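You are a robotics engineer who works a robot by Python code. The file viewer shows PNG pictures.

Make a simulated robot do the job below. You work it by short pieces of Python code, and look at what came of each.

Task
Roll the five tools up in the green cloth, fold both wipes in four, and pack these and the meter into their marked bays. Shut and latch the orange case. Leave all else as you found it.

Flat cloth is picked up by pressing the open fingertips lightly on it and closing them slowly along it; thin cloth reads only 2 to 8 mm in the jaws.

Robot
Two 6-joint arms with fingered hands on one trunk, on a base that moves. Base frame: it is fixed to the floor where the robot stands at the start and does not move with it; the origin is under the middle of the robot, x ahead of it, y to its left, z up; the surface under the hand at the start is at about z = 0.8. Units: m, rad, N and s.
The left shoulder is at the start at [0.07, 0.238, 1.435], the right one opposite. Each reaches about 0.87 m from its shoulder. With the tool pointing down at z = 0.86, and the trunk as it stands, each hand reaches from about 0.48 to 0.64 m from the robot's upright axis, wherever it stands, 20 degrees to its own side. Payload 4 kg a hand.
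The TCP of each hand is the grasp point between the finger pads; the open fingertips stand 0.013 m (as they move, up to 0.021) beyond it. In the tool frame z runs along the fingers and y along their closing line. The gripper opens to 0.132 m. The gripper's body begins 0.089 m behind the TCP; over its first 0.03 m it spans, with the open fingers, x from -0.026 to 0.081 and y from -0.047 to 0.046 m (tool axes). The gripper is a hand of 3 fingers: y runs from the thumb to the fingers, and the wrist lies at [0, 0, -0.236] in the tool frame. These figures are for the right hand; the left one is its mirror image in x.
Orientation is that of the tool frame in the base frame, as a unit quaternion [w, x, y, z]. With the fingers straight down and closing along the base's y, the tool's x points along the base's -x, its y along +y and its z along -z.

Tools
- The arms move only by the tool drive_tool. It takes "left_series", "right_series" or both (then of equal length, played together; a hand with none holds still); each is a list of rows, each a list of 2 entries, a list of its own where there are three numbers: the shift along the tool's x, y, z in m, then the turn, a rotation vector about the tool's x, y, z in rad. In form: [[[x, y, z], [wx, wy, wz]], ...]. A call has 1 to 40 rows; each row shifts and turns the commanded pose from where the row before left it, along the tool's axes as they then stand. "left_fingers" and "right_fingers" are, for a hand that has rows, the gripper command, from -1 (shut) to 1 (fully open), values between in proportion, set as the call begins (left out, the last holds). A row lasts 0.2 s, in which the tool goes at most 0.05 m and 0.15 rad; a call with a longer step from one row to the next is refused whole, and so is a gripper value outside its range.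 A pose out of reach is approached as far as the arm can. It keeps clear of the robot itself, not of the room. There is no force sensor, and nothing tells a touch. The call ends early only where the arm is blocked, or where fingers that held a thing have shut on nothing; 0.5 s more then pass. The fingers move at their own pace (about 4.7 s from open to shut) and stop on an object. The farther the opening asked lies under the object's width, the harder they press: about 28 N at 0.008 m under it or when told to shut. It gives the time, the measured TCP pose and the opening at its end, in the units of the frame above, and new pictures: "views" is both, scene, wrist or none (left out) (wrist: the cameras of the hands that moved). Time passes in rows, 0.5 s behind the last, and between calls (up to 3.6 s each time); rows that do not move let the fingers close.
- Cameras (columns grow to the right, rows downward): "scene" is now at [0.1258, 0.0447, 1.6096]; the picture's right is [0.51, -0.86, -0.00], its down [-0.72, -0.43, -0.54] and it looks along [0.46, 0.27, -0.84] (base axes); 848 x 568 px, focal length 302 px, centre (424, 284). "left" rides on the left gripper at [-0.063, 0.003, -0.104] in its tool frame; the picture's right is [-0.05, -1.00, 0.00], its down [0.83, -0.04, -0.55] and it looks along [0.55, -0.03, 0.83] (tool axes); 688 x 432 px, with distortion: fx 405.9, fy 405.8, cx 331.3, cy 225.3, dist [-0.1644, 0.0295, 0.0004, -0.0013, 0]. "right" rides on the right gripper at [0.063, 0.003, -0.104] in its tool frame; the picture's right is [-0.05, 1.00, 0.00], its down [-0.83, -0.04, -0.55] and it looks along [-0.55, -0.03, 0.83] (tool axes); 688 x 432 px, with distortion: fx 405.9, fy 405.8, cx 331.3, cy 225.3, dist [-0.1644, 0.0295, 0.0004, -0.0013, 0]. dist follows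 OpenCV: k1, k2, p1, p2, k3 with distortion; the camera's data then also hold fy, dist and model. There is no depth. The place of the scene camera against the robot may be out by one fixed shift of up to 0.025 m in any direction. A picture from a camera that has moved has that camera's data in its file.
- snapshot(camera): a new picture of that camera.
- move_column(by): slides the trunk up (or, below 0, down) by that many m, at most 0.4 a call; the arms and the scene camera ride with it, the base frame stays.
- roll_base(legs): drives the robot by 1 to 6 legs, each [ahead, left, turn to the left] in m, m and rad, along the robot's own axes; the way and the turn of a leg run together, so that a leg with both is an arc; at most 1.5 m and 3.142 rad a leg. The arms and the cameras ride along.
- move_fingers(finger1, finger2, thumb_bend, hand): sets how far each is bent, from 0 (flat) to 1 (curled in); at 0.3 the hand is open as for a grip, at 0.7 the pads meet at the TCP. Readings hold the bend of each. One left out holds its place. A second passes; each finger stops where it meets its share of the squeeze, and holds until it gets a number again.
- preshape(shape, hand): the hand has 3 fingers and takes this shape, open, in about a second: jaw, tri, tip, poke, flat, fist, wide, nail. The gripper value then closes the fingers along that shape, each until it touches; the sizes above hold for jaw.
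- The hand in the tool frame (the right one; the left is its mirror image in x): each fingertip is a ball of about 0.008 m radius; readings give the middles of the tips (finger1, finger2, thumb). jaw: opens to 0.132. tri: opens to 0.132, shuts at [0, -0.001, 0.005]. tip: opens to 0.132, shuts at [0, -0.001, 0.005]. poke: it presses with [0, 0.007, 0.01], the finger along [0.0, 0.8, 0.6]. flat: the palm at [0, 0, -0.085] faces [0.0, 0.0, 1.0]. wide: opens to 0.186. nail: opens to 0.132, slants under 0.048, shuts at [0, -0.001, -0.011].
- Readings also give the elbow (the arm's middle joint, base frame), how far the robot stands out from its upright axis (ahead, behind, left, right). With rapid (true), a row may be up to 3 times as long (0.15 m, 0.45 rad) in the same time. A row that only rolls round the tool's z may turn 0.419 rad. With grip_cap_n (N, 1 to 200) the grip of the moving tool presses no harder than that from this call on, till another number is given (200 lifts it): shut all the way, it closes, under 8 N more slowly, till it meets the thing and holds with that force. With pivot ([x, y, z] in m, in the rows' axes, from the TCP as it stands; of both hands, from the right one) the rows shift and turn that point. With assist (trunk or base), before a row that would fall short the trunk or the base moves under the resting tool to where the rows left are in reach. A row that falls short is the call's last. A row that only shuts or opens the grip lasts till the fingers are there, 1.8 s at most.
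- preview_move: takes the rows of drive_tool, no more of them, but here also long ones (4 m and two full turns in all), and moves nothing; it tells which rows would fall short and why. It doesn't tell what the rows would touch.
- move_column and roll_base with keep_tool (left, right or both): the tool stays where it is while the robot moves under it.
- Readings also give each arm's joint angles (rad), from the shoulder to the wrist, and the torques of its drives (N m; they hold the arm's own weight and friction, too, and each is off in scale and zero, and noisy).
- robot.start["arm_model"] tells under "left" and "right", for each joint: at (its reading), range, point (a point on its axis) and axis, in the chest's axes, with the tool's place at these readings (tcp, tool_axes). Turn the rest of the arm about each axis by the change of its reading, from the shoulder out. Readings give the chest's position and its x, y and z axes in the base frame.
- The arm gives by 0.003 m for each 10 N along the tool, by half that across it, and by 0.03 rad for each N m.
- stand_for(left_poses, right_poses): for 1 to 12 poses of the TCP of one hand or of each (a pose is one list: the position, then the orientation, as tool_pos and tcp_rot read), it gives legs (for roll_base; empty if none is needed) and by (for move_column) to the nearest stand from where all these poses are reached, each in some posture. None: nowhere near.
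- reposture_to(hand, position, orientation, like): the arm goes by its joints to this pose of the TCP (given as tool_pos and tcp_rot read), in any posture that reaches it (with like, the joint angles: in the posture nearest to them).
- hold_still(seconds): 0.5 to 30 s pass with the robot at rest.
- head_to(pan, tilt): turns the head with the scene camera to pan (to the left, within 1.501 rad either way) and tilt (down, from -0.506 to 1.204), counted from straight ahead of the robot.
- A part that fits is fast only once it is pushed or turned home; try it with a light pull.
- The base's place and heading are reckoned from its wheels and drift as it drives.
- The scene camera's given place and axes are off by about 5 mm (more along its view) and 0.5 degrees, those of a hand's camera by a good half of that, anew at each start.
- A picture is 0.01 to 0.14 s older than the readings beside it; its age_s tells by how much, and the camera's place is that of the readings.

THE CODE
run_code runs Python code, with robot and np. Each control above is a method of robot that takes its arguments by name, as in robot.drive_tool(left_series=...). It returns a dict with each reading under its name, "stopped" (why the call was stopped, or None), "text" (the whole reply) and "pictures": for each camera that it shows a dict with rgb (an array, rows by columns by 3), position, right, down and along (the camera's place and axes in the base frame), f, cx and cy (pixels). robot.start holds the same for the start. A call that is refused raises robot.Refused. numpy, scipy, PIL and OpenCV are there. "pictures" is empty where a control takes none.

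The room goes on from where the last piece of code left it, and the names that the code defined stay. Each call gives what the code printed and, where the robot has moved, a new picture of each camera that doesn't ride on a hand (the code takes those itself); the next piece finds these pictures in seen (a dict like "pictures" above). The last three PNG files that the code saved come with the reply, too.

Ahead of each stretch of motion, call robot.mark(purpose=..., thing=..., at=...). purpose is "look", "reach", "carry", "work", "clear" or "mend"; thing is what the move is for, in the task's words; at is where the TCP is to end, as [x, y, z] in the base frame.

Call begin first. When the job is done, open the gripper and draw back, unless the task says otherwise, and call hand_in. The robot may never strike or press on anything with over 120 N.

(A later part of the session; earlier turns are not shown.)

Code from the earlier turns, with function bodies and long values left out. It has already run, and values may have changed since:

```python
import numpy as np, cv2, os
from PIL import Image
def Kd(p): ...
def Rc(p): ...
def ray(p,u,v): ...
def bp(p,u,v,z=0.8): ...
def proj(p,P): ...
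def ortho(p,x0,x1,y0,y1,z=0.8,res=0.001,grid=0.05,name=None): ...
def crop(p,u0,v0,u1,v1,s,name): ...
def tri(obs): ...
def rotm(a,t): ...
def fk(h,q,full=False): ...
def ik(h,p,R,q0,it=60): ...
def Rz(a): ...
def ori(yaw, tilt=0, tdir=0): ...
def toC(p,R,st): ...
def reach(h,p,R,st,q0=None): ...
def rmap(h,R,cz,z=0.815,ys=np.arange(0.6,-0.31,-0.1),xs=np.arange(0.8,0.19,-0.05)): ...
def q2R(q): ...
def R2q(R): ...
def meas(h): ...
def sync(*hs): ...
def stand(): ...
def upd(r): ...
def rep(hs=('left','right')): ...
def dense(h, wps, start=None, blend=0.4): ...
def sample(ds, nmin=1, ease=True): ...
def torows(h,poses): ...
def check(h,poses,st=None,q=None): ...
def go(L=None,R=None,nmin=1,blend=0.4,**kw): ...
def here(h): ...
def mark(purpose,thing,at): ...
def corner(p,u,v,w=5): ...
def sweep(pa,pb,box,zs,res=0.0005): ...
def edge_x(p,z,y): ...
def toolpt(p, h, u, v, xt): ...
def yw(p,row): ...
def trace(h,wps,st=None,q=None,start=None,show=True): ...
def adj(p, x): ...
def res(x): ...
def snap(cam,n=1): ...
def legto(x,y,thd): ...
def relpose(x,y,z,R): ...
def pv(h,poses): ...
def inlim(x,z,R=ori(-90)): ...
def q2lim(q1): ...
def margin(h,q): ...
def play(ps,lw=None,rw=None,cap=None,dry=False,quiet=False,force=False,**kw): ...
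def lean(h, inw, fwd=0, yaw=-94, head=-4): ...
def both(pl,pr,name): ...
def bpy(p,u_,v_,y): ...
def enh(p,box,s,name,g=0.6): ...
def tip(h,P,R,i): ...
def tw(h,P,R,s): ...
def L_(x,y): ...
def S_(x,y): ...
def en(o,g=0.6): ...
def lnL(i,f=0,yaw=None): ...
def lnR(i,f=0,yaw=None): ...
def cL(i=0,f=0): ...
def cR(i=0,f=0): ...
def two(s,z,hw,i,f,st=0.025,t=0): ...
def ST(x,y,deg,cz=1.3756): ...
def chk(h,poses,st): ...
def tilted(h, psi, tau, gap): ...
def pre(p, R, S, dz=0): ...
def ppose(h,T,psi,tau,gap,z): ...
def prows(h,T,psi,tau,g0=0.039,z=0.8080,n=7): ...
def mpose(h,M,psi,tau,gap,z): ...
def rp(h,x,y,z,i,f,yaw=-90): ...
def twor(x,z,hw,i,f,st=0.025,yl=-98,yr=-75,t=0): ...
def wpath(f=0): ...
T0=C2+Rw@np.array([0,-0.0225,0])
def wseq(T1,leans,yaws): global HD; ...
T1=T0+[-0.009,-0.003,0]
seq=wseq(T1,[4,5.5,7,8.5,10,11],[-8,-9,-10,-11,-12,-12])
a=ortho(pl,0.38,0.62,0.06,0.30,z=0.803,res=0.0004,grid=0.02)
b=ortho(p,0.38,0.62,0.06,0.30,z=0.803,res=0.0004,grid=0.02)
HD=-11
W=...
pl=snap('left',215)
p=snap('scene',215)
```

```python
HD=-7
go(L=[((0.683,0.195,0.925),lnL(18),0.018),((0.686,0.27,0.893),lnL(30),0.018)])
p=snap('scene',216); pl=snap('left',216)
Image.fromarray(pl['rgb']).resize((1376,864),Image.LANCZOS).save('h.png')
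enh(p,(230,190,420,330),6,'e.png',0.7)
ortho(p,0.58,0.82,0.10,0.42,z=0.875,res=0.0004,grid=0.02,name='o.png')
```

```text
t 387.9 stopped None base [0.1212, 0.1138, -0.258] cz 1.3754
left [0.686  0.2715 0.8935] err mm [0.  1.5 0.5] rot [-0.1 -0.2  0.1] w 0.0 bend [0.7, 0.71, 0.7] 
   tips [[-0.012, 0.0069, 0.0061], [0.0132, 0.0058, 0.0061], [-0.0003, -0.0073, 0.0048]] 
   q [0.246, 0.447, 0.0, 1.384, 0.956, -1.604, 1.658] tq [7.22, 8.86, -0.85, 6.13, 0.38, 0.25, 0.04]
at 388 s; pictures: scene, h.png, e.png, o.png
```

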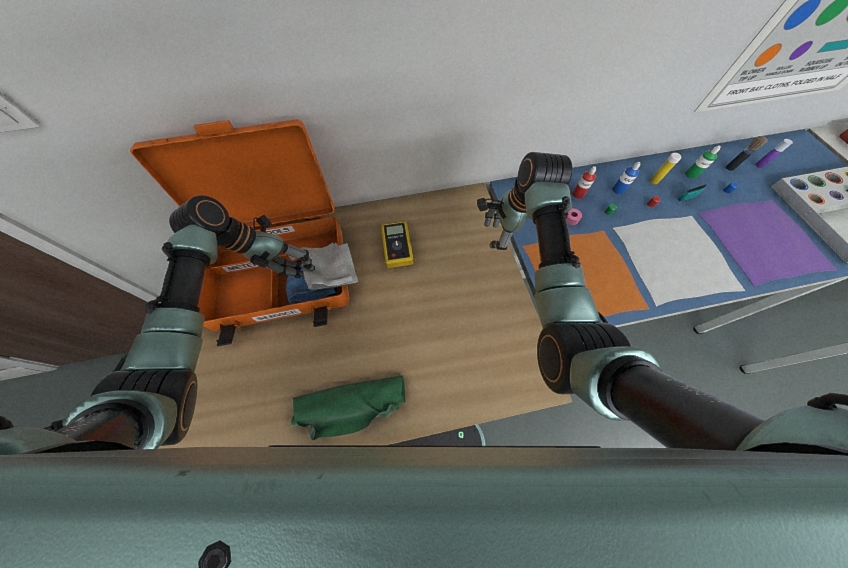

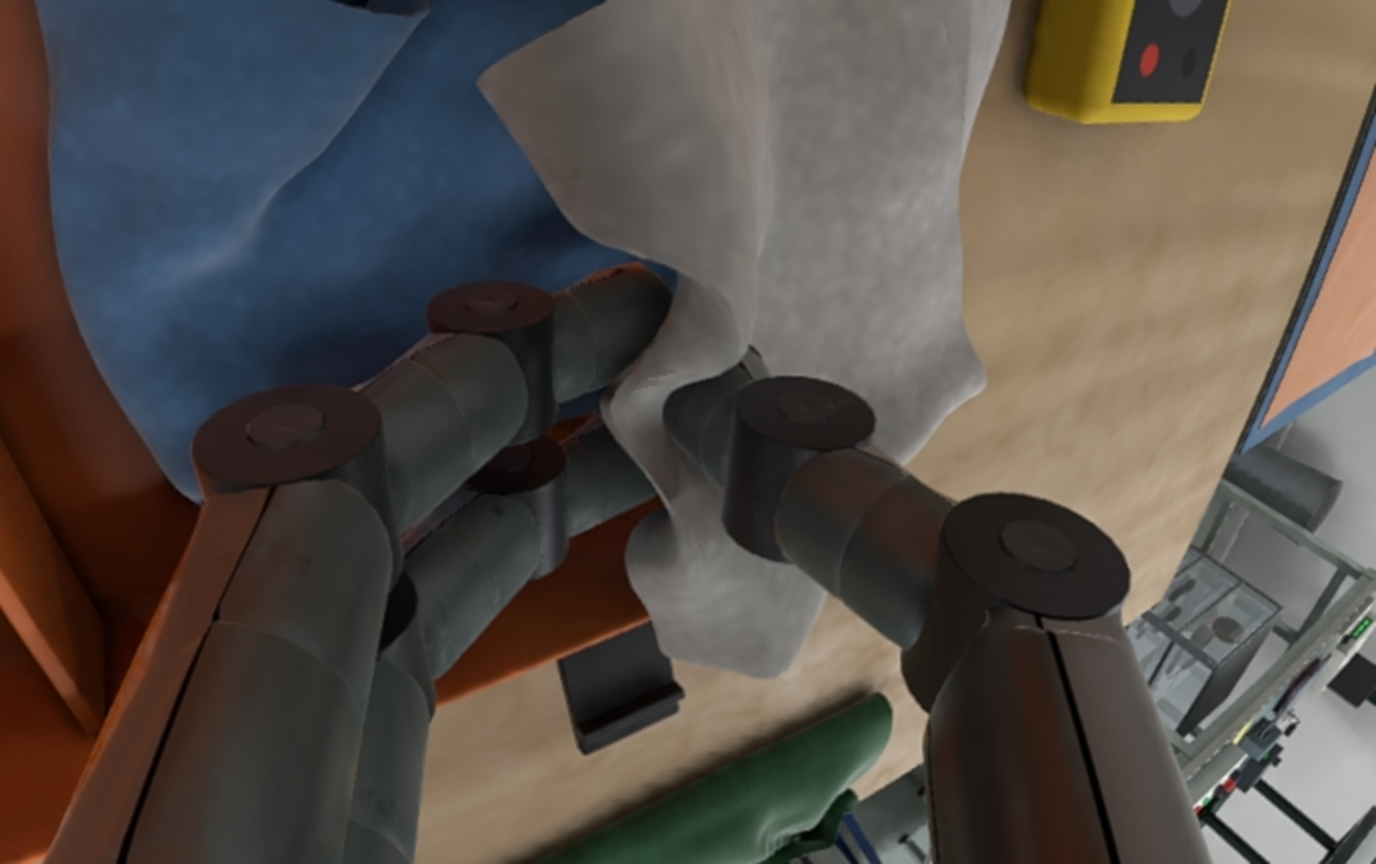

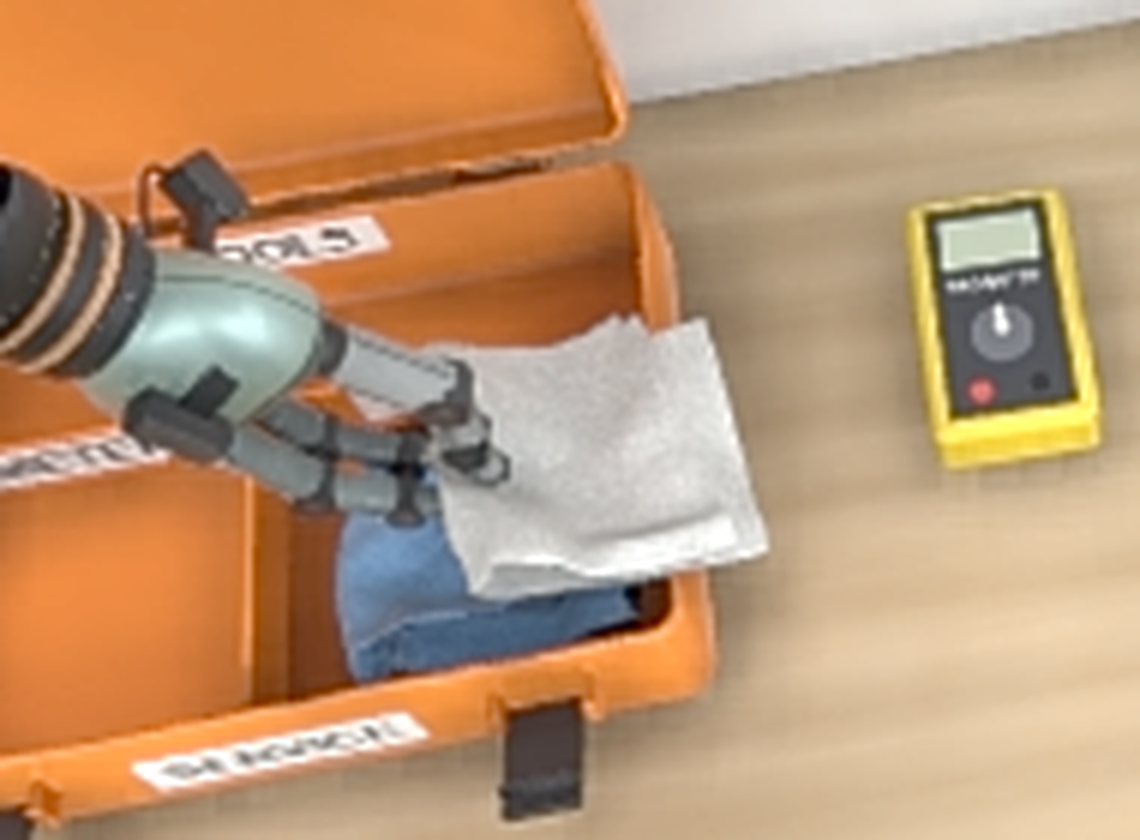

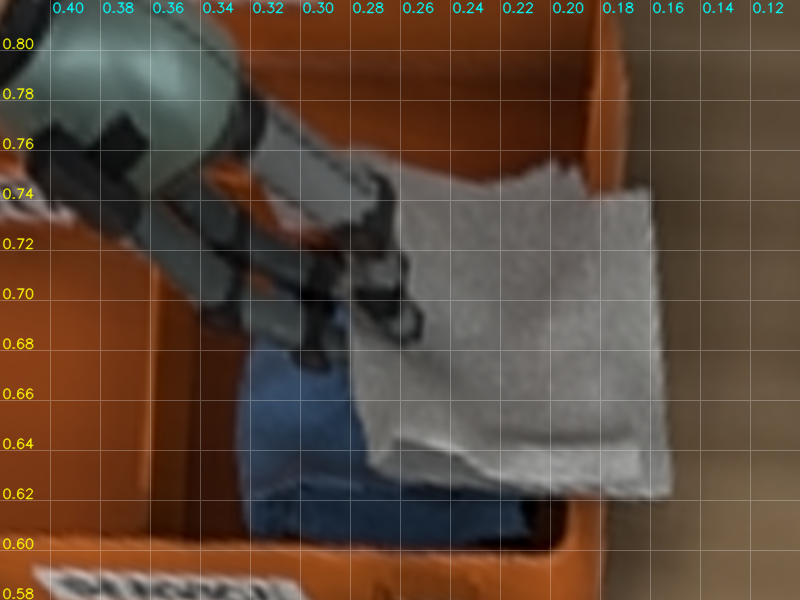

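```python
HD=-11
go(L=[((0.688,0.305,0.873),lnL(30),0.014),((0.689,0.324,0.858),lnL(25),0.012)])
p=snap('scene',217); pl=snap('left',217)
Image.fromarray(pl['rgb']).resize((1376,864),Image.LANCZOS).save('h.png')
enh(p,(230,190,420,330),6,'e.png',0.7)
ortho(p,0.58,0.82,0.10,0.42,z=0.83,res=0.0004,grid=0.02,name='o.png')
```

```text
t 389.9 stopped None base [0.1212, 0.1138, -0.258] cz 1.3754
left [0.6888 0.3249 0.858 ] err mm [-0.2  0.9  0. ] rot [-0.1 -0.2 -0.1] w 0.0 bend [0.7, 0.71, 0.7] 
   tips [[-0.012, 0.0069, 0.0061], [0.0132, 0.0058, 0.0061], [-0.0003, -0.0073, 0.0048]] 
   q [0.269, 0.485, 0.0, 1.236, 0.901, -1.574, 1.478] tq [7.42, 9.72, -0.9, 5.52, 0.32, 0.14, 0.03]
at 390 s; pictures: scene, h.png, e.png, o.png
```

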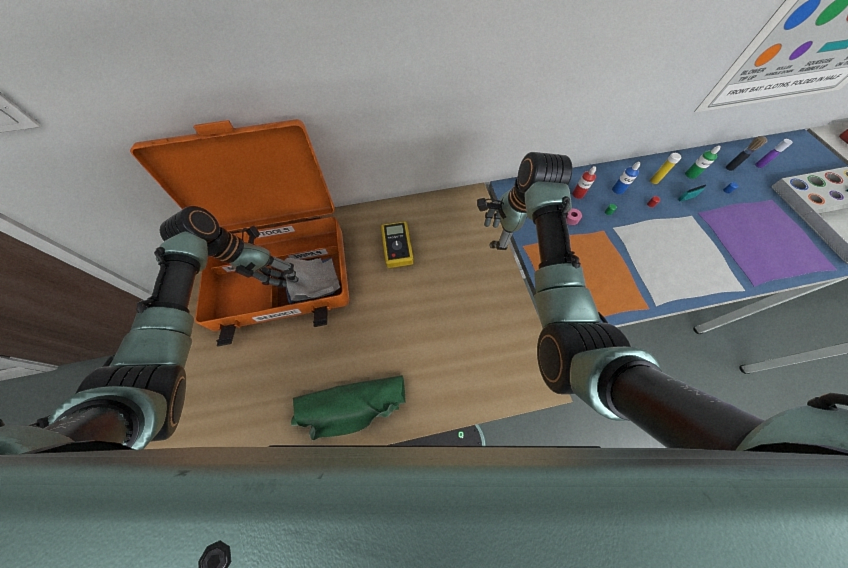

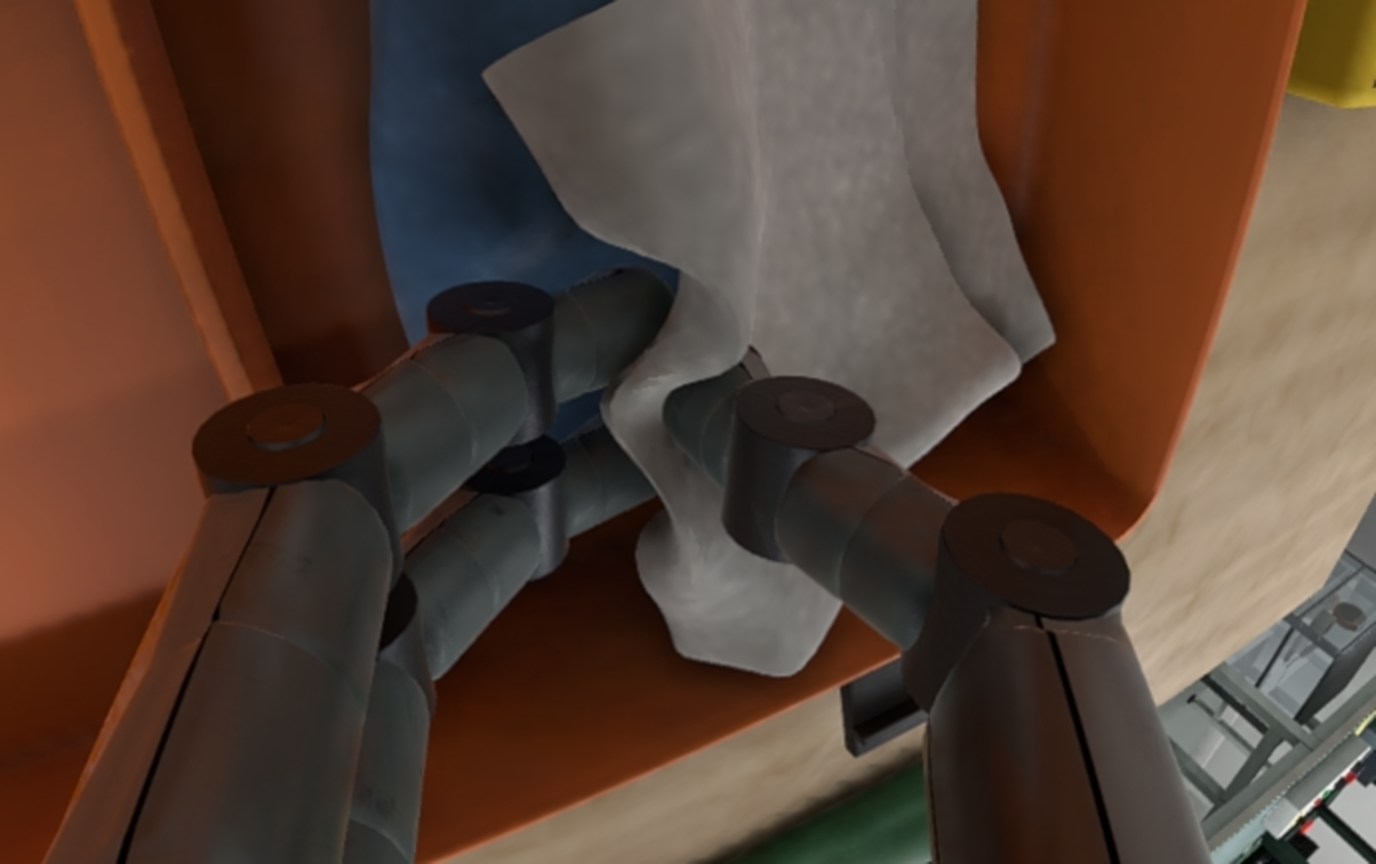

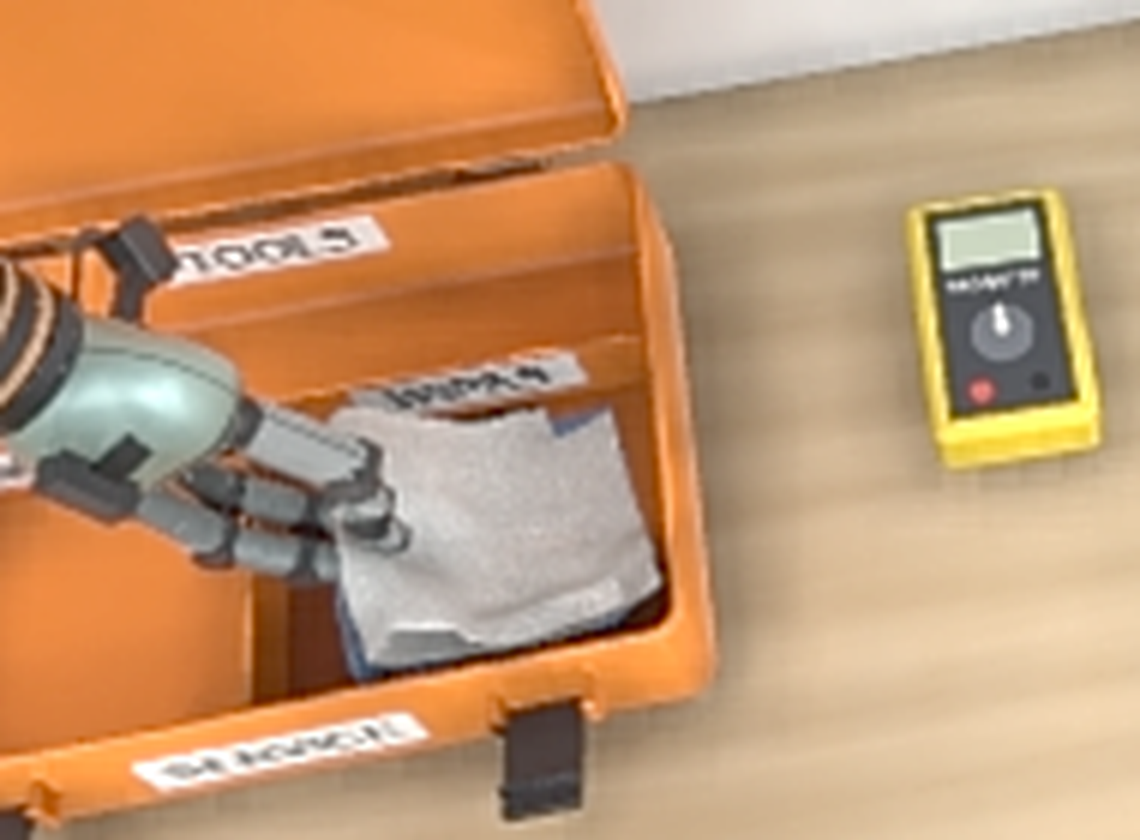

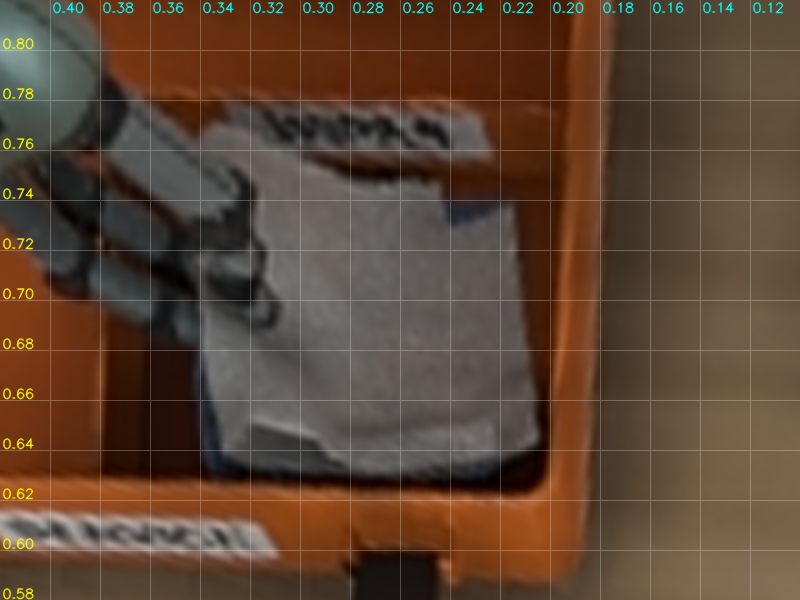

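```python
P1=np.array([0.689,0.327,0.845]); R1=lnL(5)
go(L=[(P1,R1,0.008)])
P2=P1+[-0.003,-0.015,-0.001]
mark('clear','white wipe',P2)
play({'left':[(P1+(P2-P1)*k/6,R1) for k in range(1,7)]},lw=0.030)
p=snap('scene',218); pl=snap('left',218)
Image.fromarray(pl['rgb']).resize((1376,864),Image.LANCZOS).save('h.png')
enh(p,(230,190,420,330),6,'e.png',0.7)
```

```text
t 391.1 stopped None base [0.1212, 0.1138, -0.258] cz 1.3754
left [0.6891 0.3269 0.845 ] err mm [ 0.1 -0.1  0. ] rot [ 0.  -0.  -0.1] w 0.0 bend [0.7, 0.71, 0.7] 
   tips [[-0.012, 0.0069, 0.0061], [0.0132, 0.0058, 0.0061], [-0.0003, -0.0073, 0.0048]] 
   q [0.248, 0.333, 0.0, 1.381, 0.408, -1.635, 1.583] tq [7.85, 7.26, -0.83, 5.8, 0.09, 0.03, 0.0]
t 392.7 stopped None base [0.1212, 0.1138, -0.258] cz 1.3754
left [0.6864 0.3124 0.8437] err mm [ 0.4  0.4 -0.3] rot [ 0.  -0.  -0.1] w 0.0307 bend [0.61, 0.61, 0.61] 
   tips [[-0.0117, 0.023, 0.0056], [0.0117, 0.023, 0.0056], [-0.0001, -0.0242, 0.0032]] 
   q [0.248, 0.298, 0.0, 1.391, 0.377, -1.642, 1.592] tq [7.34, 6.27, -0.86, 6.43, 0.09, 0.08, 0.01]
at 393 s; pictures: scene, h.png, e.png
```

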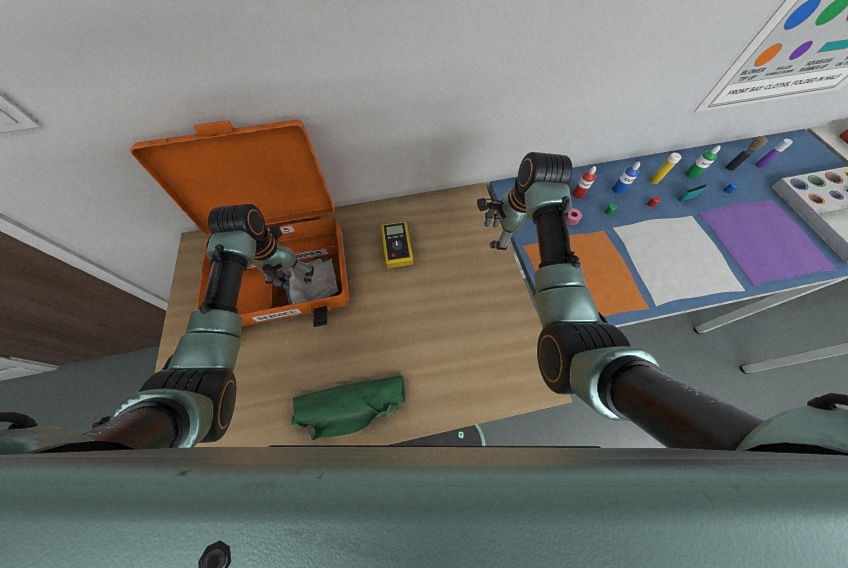

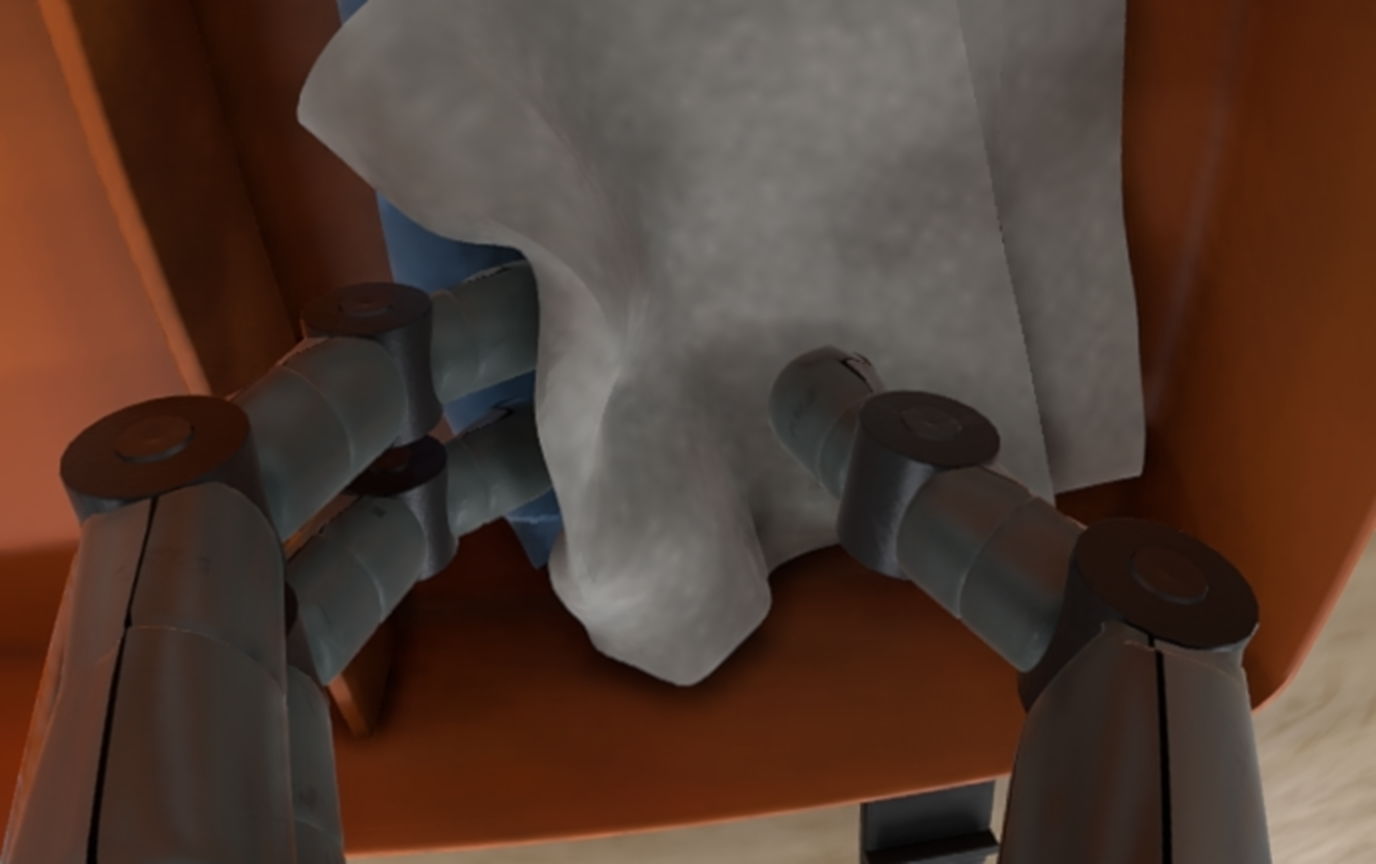

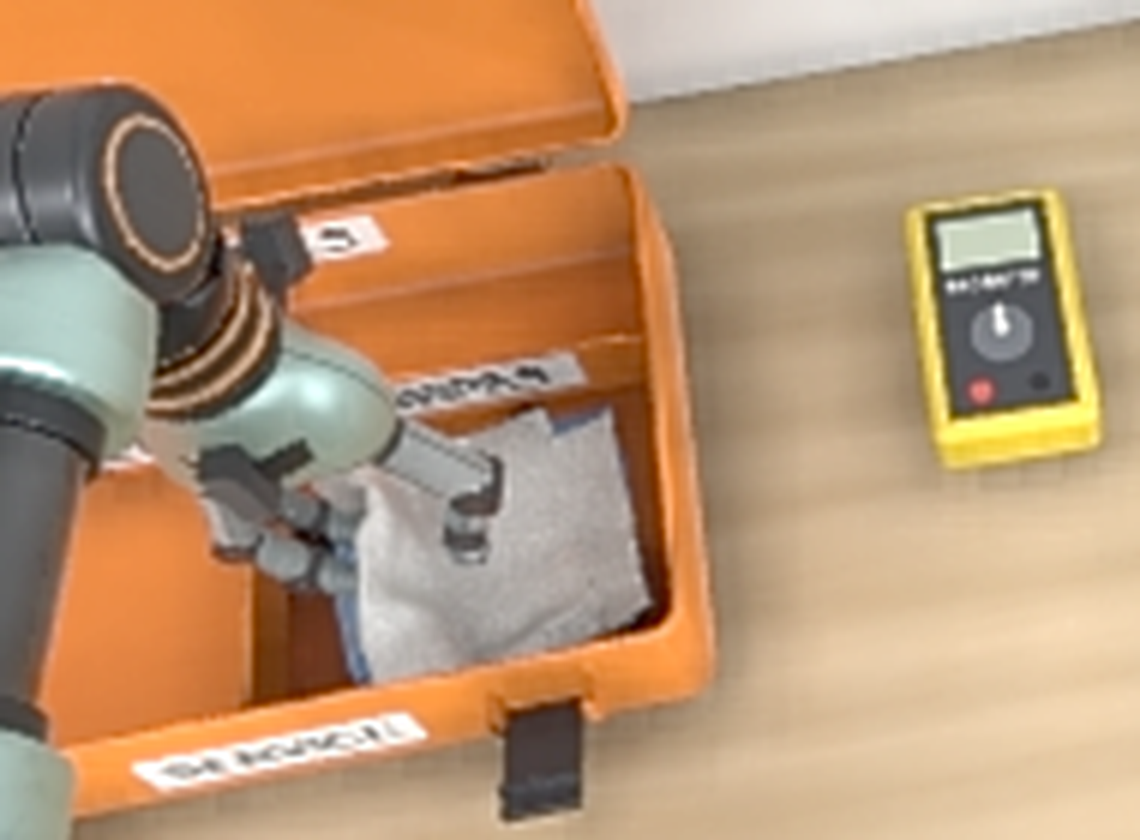

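```python
R2=lnL(-2); P3=np.array([0.6864,0.311,0.8325]); P4=P3+[-0.001,-0.010,0]
mark('work','white wipe',P4)
go(L=[(P3,R2,0.007)])
play({'left':[(P3+(P4-P3)*k/3,R2) for k in range(1,4)]},lw=0.046)
p=snap('scene',219); pl=snap('left',219)
Image.fromarray(pl['rgb']).resize((1376,864),Image.LANCZOS).save('h.png')
enh(p,(230,190,420,330),6,'e.png',0.7)
```

```text
t 393.7 stopped None base [0.1212, 0.1138, -0.258] cz 1.3754
left [0.687  0.3111 0.8324] err mm [ 0.6  0.1 -0.1] rot [-0.2 -0.1 -0.1] w 0.0307 bend [0.61, 0.61, 0.61] 
   tips [[-0.0117, 0.023, 0.0056], [0.0117, 0.023, 0.0056], [-0.0001, -0.0242, 0.0032]] 
   q [0.248, 0.222, 0.0, 1.381, 0.183, -1.628, 1.595] tq [7.84, 4.52, -0.82, 6.28, -0.03, 0.16, 0.0]
t 394.7 stopped None base [0.1212, 0.1138, -0.258] cz 1.3754
left [0.6859 0.3015 0.8329] err mm [0.5 0.5 0.4] rot [-0.2 -0.1 -0.1] w 0.0461 bend [0.56, 0.56, 0.56] 
   tips [[-0.0118, 0.0298, 0.0046], [0.0116, 0.0304, 0.0046], [-0.0004, -0.0319, 0.0044]] 
   q [0.251, 0.199, 0.0, 1.384, 0.161, -1.634, 1.599] tq [7.36, 4.18, -0.85, 6.49, 0.08, 0.15, 0.01]
at 395 s; pictures: scene, h.png, e.png
```

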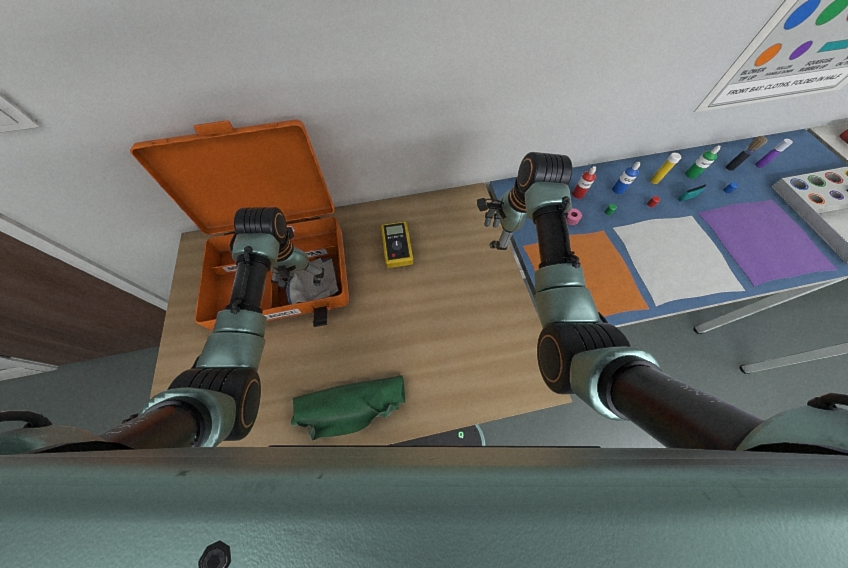

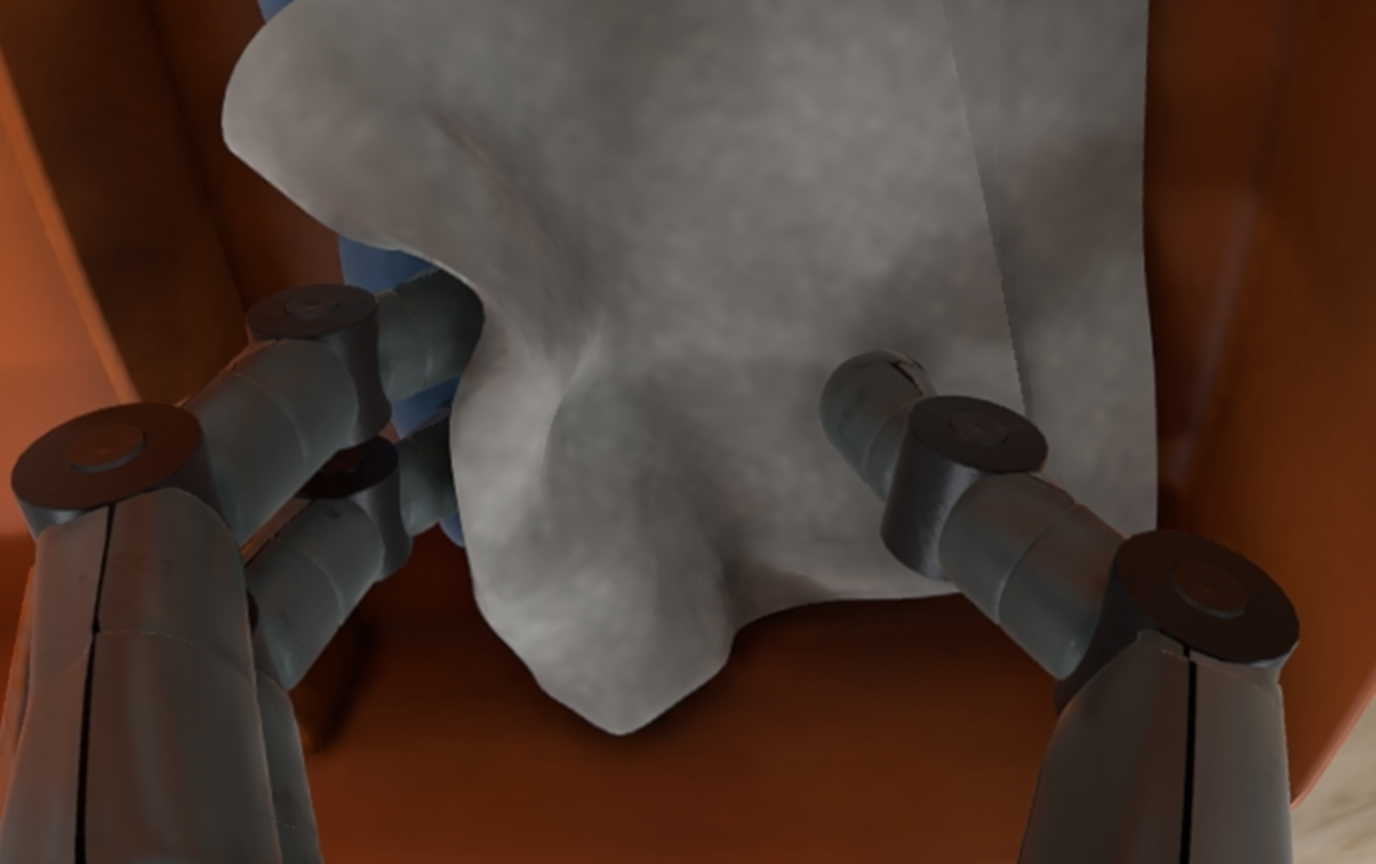

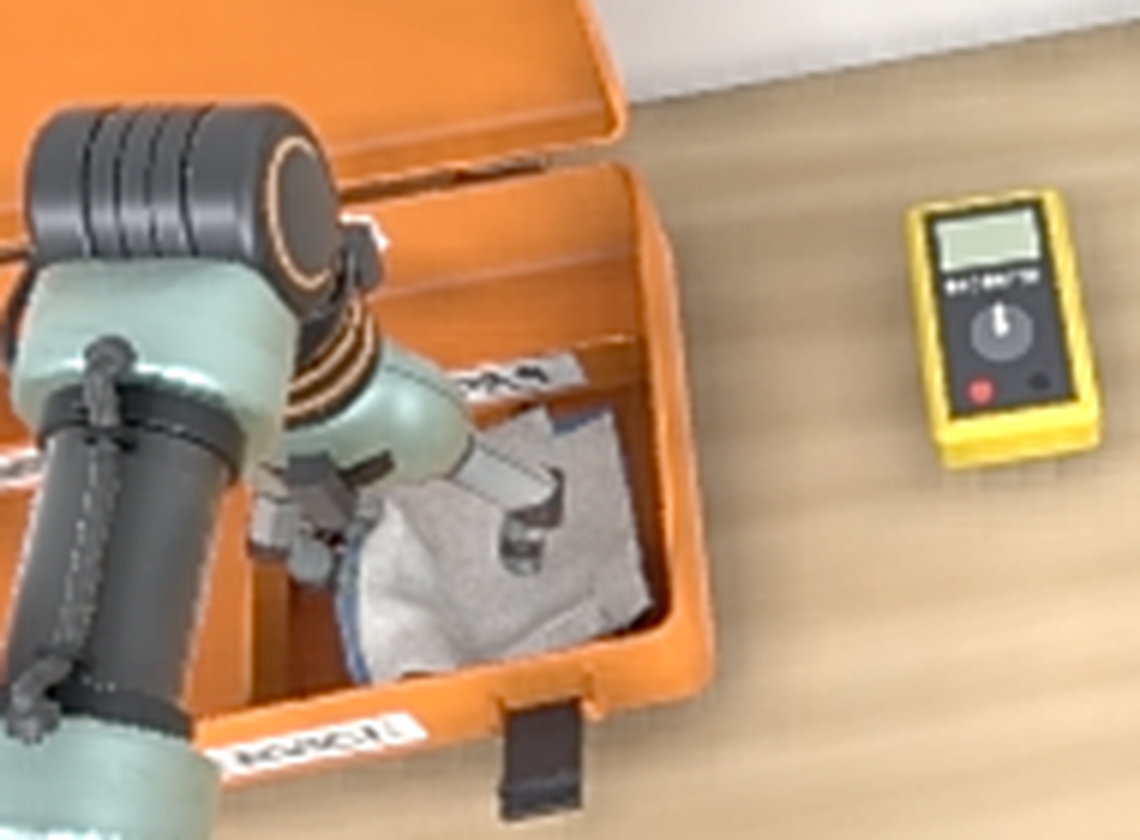

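```python
R3=lnL(-8); P5=np.array([0.6855,0.303,0.832]); P6=P5+[-0.002,-0.010,0]
mark('work','white wipe',P6)
go(L=[(P5,R3,0.007)])
play({'left':[(P5+(P6-P5)*k/3,R3) for k in range(1,4)]},lw=0.062)
p=snap('scene',220); pl=snap('left',220)
Image.fromarray(pl['rgb']).resize((1376,864),Image.LANCZOS).save('h.png')
enh(p,(230,190,420,330),6,'e.png',0.7)
```

```text
t 395.5 stopped None base [0.1212, 0.1138, -0.258] cz 1.3754
left [0.6857 0.3032 0.8319] err mm [ 0.2  0.2 -0.1] rot [-0.2 -0.1 -0.1] w 0.0461 bend [0.56, 0.56, 0.56] 
   tips [[-0.0118, 0.0298, 0.0046], [0.0116, 0.0304, 0.0046], [-0.0004, -0.0319, 0.0044]] 
   q [0.251, 0.143, 0.0, 1.386, 0.0, -1.639, 1.602] tq [7.43, 3.38, -0.91, 6.33, -0.01, 0.14, -0.01]
t 396.3 stopped None base [0.1212, 0.1138, -0.258] cz 1.3754
left [0.684  0.2932 0.8323] err mm [0.5 0.2 0.3] rot [-0.2 -0.1 -0.1] w 0.0608 bend [0.52, 0.52, 0.51] 
   tips [[-0.0121, 0.0378, 0.0047], [0.0122, 0.0391, 0.0045], [0.0006, -0.0403, 0.0035]] 
   q [0.253, 0.119, 0.0, 1.389, -0.023, -1.642, 1.607] tq [8.0, 2.37, -0.83, 5.91, -0.08, 0.15, 0.01]
at 396 s; pictures: scene, h.png, e.png
```

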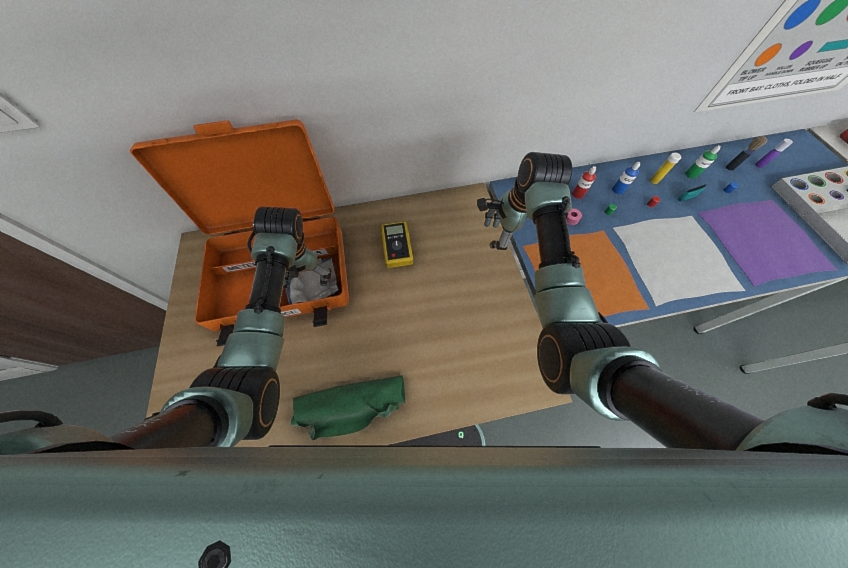

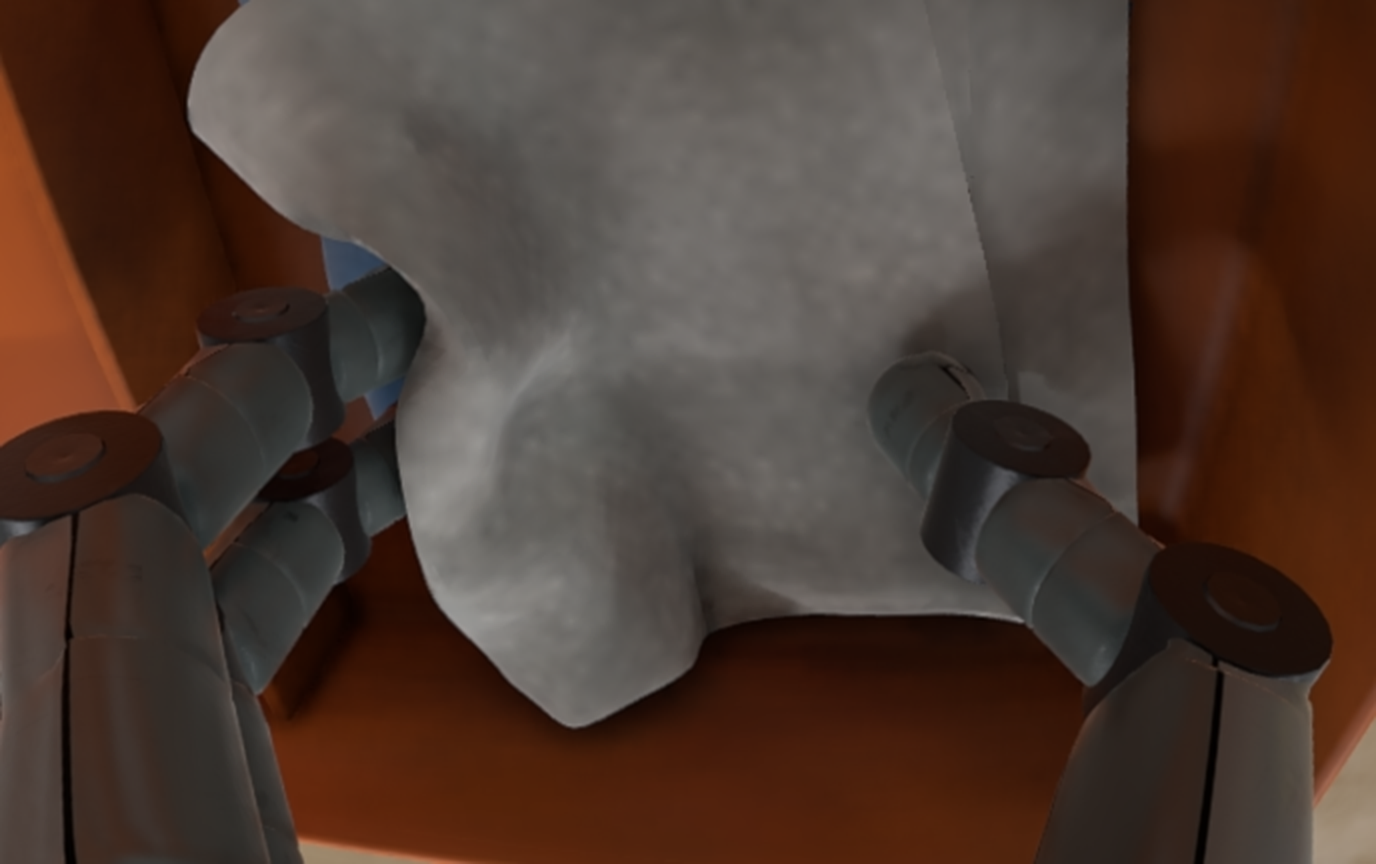

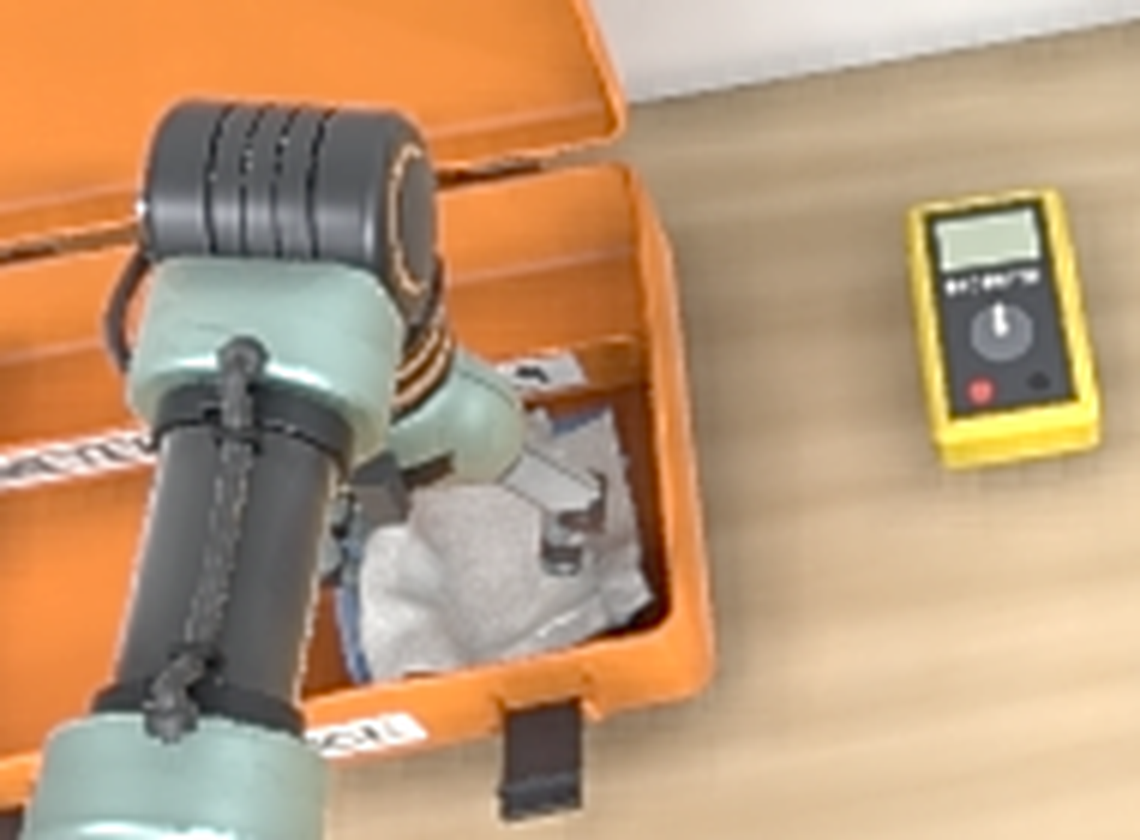

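```python
ortho(p,0.62,0.88,-0.04,0.16,z=0.835,res=0.0003,grid=0.02,name='o.png')
HD=-4
for f in (15,20,25):
  for i in (0,5):
    print(f,i,chk('left',[((0.70,0.25,0.915),lnL(0,f/2)),((0.73,0.06,0.89),lnL(i,f)),((0.755,0.046,0.822),lnL(i,f)),((0.745,0.06,0.91),lnL(i,f)),((0.695,0.45,0.91),lnL(i,f)),((0.695,0.45,0.825),lnL(i,f))],stand()))
```

```text
15 0 ([(0.0, 0.24), (0.0, -0.12), (0.0, -0.01), (0.0, -0.09), (0.0, 0.65), (0.0, 0.78)], array([-0.01,  0.61,  0.  ,  1.44,  0.58, -1.2 ,  1.69]))
15 5 ([(0.0, 0.24), (0.0, -0.09), (0.0, 0.01), (0.0, -0.06), (0.0, 0.72), (0.0, 0.82)], array([-0.01,  0.65,  0.  ,  1.4 ,  0.73, -1.16,  1.63]))
20 0 ([(0.0, 0.28), (0.0, -0.17), (0.0, -0.05), (0.0, -0.14), (0.0, 0.78), (0.0, 0.8)], array([-0.08,  0.62,  0.  ,  1.5 ,  0.57, -1.09,  1.73]))
20 5 ([(0.0, 0.28), (0.0, -0.14), (0.0, -0.03), (0.0, -0.11), (0.0, 0.81), (0.0, 0.84)], array([-0.08,  0.67,  0.  ,  1.46,  0.73, -1.04,  1.65]))
25 0 ([(0.0, 0.28), (0.0, -0.2), (0.0, -0.1), (0.0, -0.19), (0.0, 0.73), (0.0, 0.81)], array([-0.15,  0.64,  0.  ,  1.54,  0.56, -0.97,  1.77]))
25 5 ([(0.0, 0.28), (0.0, -0.16), (0.0, -0.08), (0.0, -0.15), (0.0, 0.77), (0.0, 0.85)], array([-0.15,  0.68,  0.  ,  1.5 ,  0.72, -0.92,  1.68]))
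at 396 s; pictures: o.png
```

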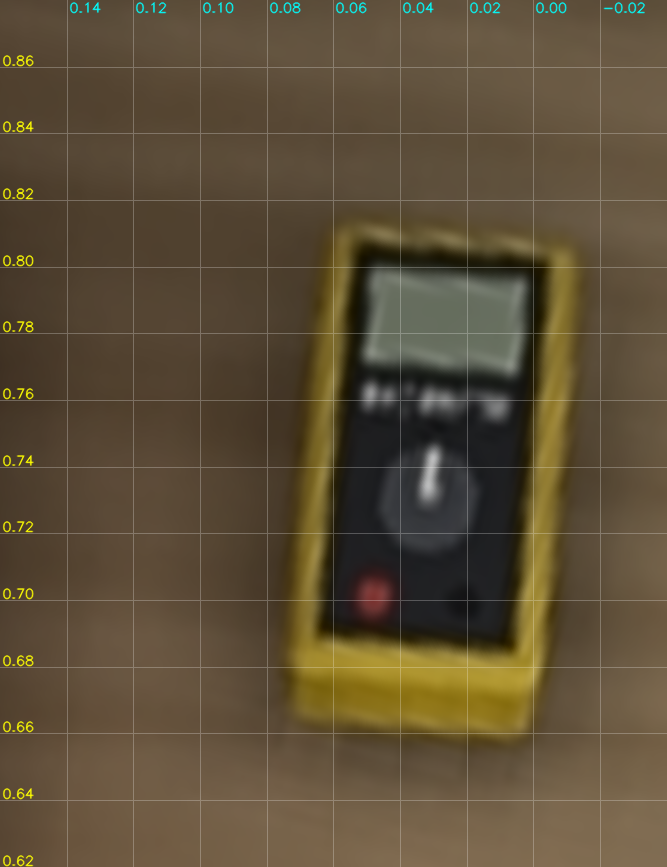

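```python
HD=-5.5
for f in (0,5,10,14):
  for i in (4,7):
    print(f,i,chk('left',[((0.70,0.2,0.915),lnL(i+8,f)),((0.735,0.05,0.885),lnL(i+10,f)),((0.742,0.042,0.852),lnL(i+4,f)),((0.745,0.039,0.821),lnL(i,f)),((0.74,0.06,0.90),lnL(i+10,f)),((0.695,0.45,0.91),lnL(i,f)),((0.695,0.45,0.825),lnL(i,f))],stand()))
```

```text
0 4 ([(0.0, 0.2), (0.0, 0.11), (0.0, 0.09), (0.013, 0.08), (1.128, 0.0), (1.267, 0.0), (1.294, 0.0)], array([ 2.97,  1.35,  0.  ,  0.03, -2.86, -2.01,  2.51]))
0 7 ([(0.0, 0.22), (0.0, 0.13), (0.0, 0.11), (0.006, 0.04), (1.202, 0.0), (1.065, 0.0), (1.204, 0.0)], array([ 2.97,  1.37,  0.  ,  0.03, -2.86, -2.01,  1.95]))
5 4 ([(0.0, 0.27), (0.0, 0.07), (0.0, 0.06), (0.0, 0.06), (0.0, 0.09), (0.0, 0.45), (0.0, 0.63)], array([ 0.15,  0.59,  0.  ,  1.26,  0.66, -1.38,  1.55]))
5 7 ([(0.0, 0.29), (0.0, 0.09), (0.0, 0.07), (0.0, 0.08), (0.0, 0.11), (0.0, 0.48), (0.0, 0.64)], array([ 0.16,  0.61,  0.  ,  1.23,  0.73, -1.37,  1.51]))
10 4 ([(0.0, 0.28), (0.0, 0.03), (0.0, 0.01), (0.0, 0.02), (0.0, 0.05), (0.0, 0.58), (0.0, 0.73)], array([ 0.07,  0.62,  0.  ,  1.34,  0.69, -1.28,  1.58]))
10 7 ([(0.0, 0.32), (0.0, 0.05), (0.0, 0.03), (0.0, 0.04), (0.0, 0.07), (0.0, 0.61), (0.0, 0.74)], array([ 0.07,  0.64,  0.  ,  1.31,  0.77, -1.27,  1.54]))
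14 4 ([(0.0, 0.28), (0.0, -0.01), (0.0, -0.02), (0.0, -0.01), (0.0, 0.01), (0.0, 0.68), (0.0, 0.81)], array([ 0.01,  0.64,  0.  ,  1.4 ,  0.7 , -1.19,  1.6 ]))
14 7 ([(0.0, 0.32), (0.0, 0.01), (0.0, -0.01), (0.0, 0.0), (0.0, 0.04), (0.0, 0.71), (0.0, 0.83)], array([ 0.01,  0.66,  0.  ,  1.37,  0.79, -1.18,  1.56]))
at 396 s; pictures: none, as the robot has not moved
```

```python
mark('clear','white wipe',(0.686,0.297,0.90))
go(L=[((0.684,0.299,0.838),lnL(-6,0,-10),0.008),((0.686,0.298,0.90),lnL(0,2,-8),0.025)],quiet=True)
pl0=snap('left',221)
mark('reach','meter',(0.745,0.039,0.8235))
go(L=[((0.71,0.18,0.925),lnL(12,6),0.04),((0.737,0.05,0.895),lnL(14,7),0.035),((0.742,0.042,0.866),lnL(10,7),0.02)],lw=0.105)
p=snap('scene',222); pl=snap('left',222)
both(pl0,pl,'h.png')
ortho(pl,0.62,0.88,-0.06,0.16,z=0.835,res=0.0004,grid=0.02,name='o.png')
enh(p,(180,190,420,340),5,'e.png',0.7)
```

```text
t 400.9 stopped None base [0.1212, 0.1138, -0.258] cz 1.3754
left [0.7425 0.0429 0.8664] err mm [0.5 0.9 0.4] rot [-0.  -0.   0.1] w 0.1034 bend [0.38, 0.38, 0.39] 
   tips [[-0.0117, 0.0602, 0.005], [0.0114, 0.0599, 0.0044], [0.0004, -0.0608, 0.0039]] 
   q [0.581, -0.211, 0.0, 0.976, -0.04, -1.398, 1.833] tq [11.04, -4.31, -0.83, 6.08, 0.24, 0.27, -0.03]
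at 401 s; pictures: scene, h.png, o.png, e.png
```

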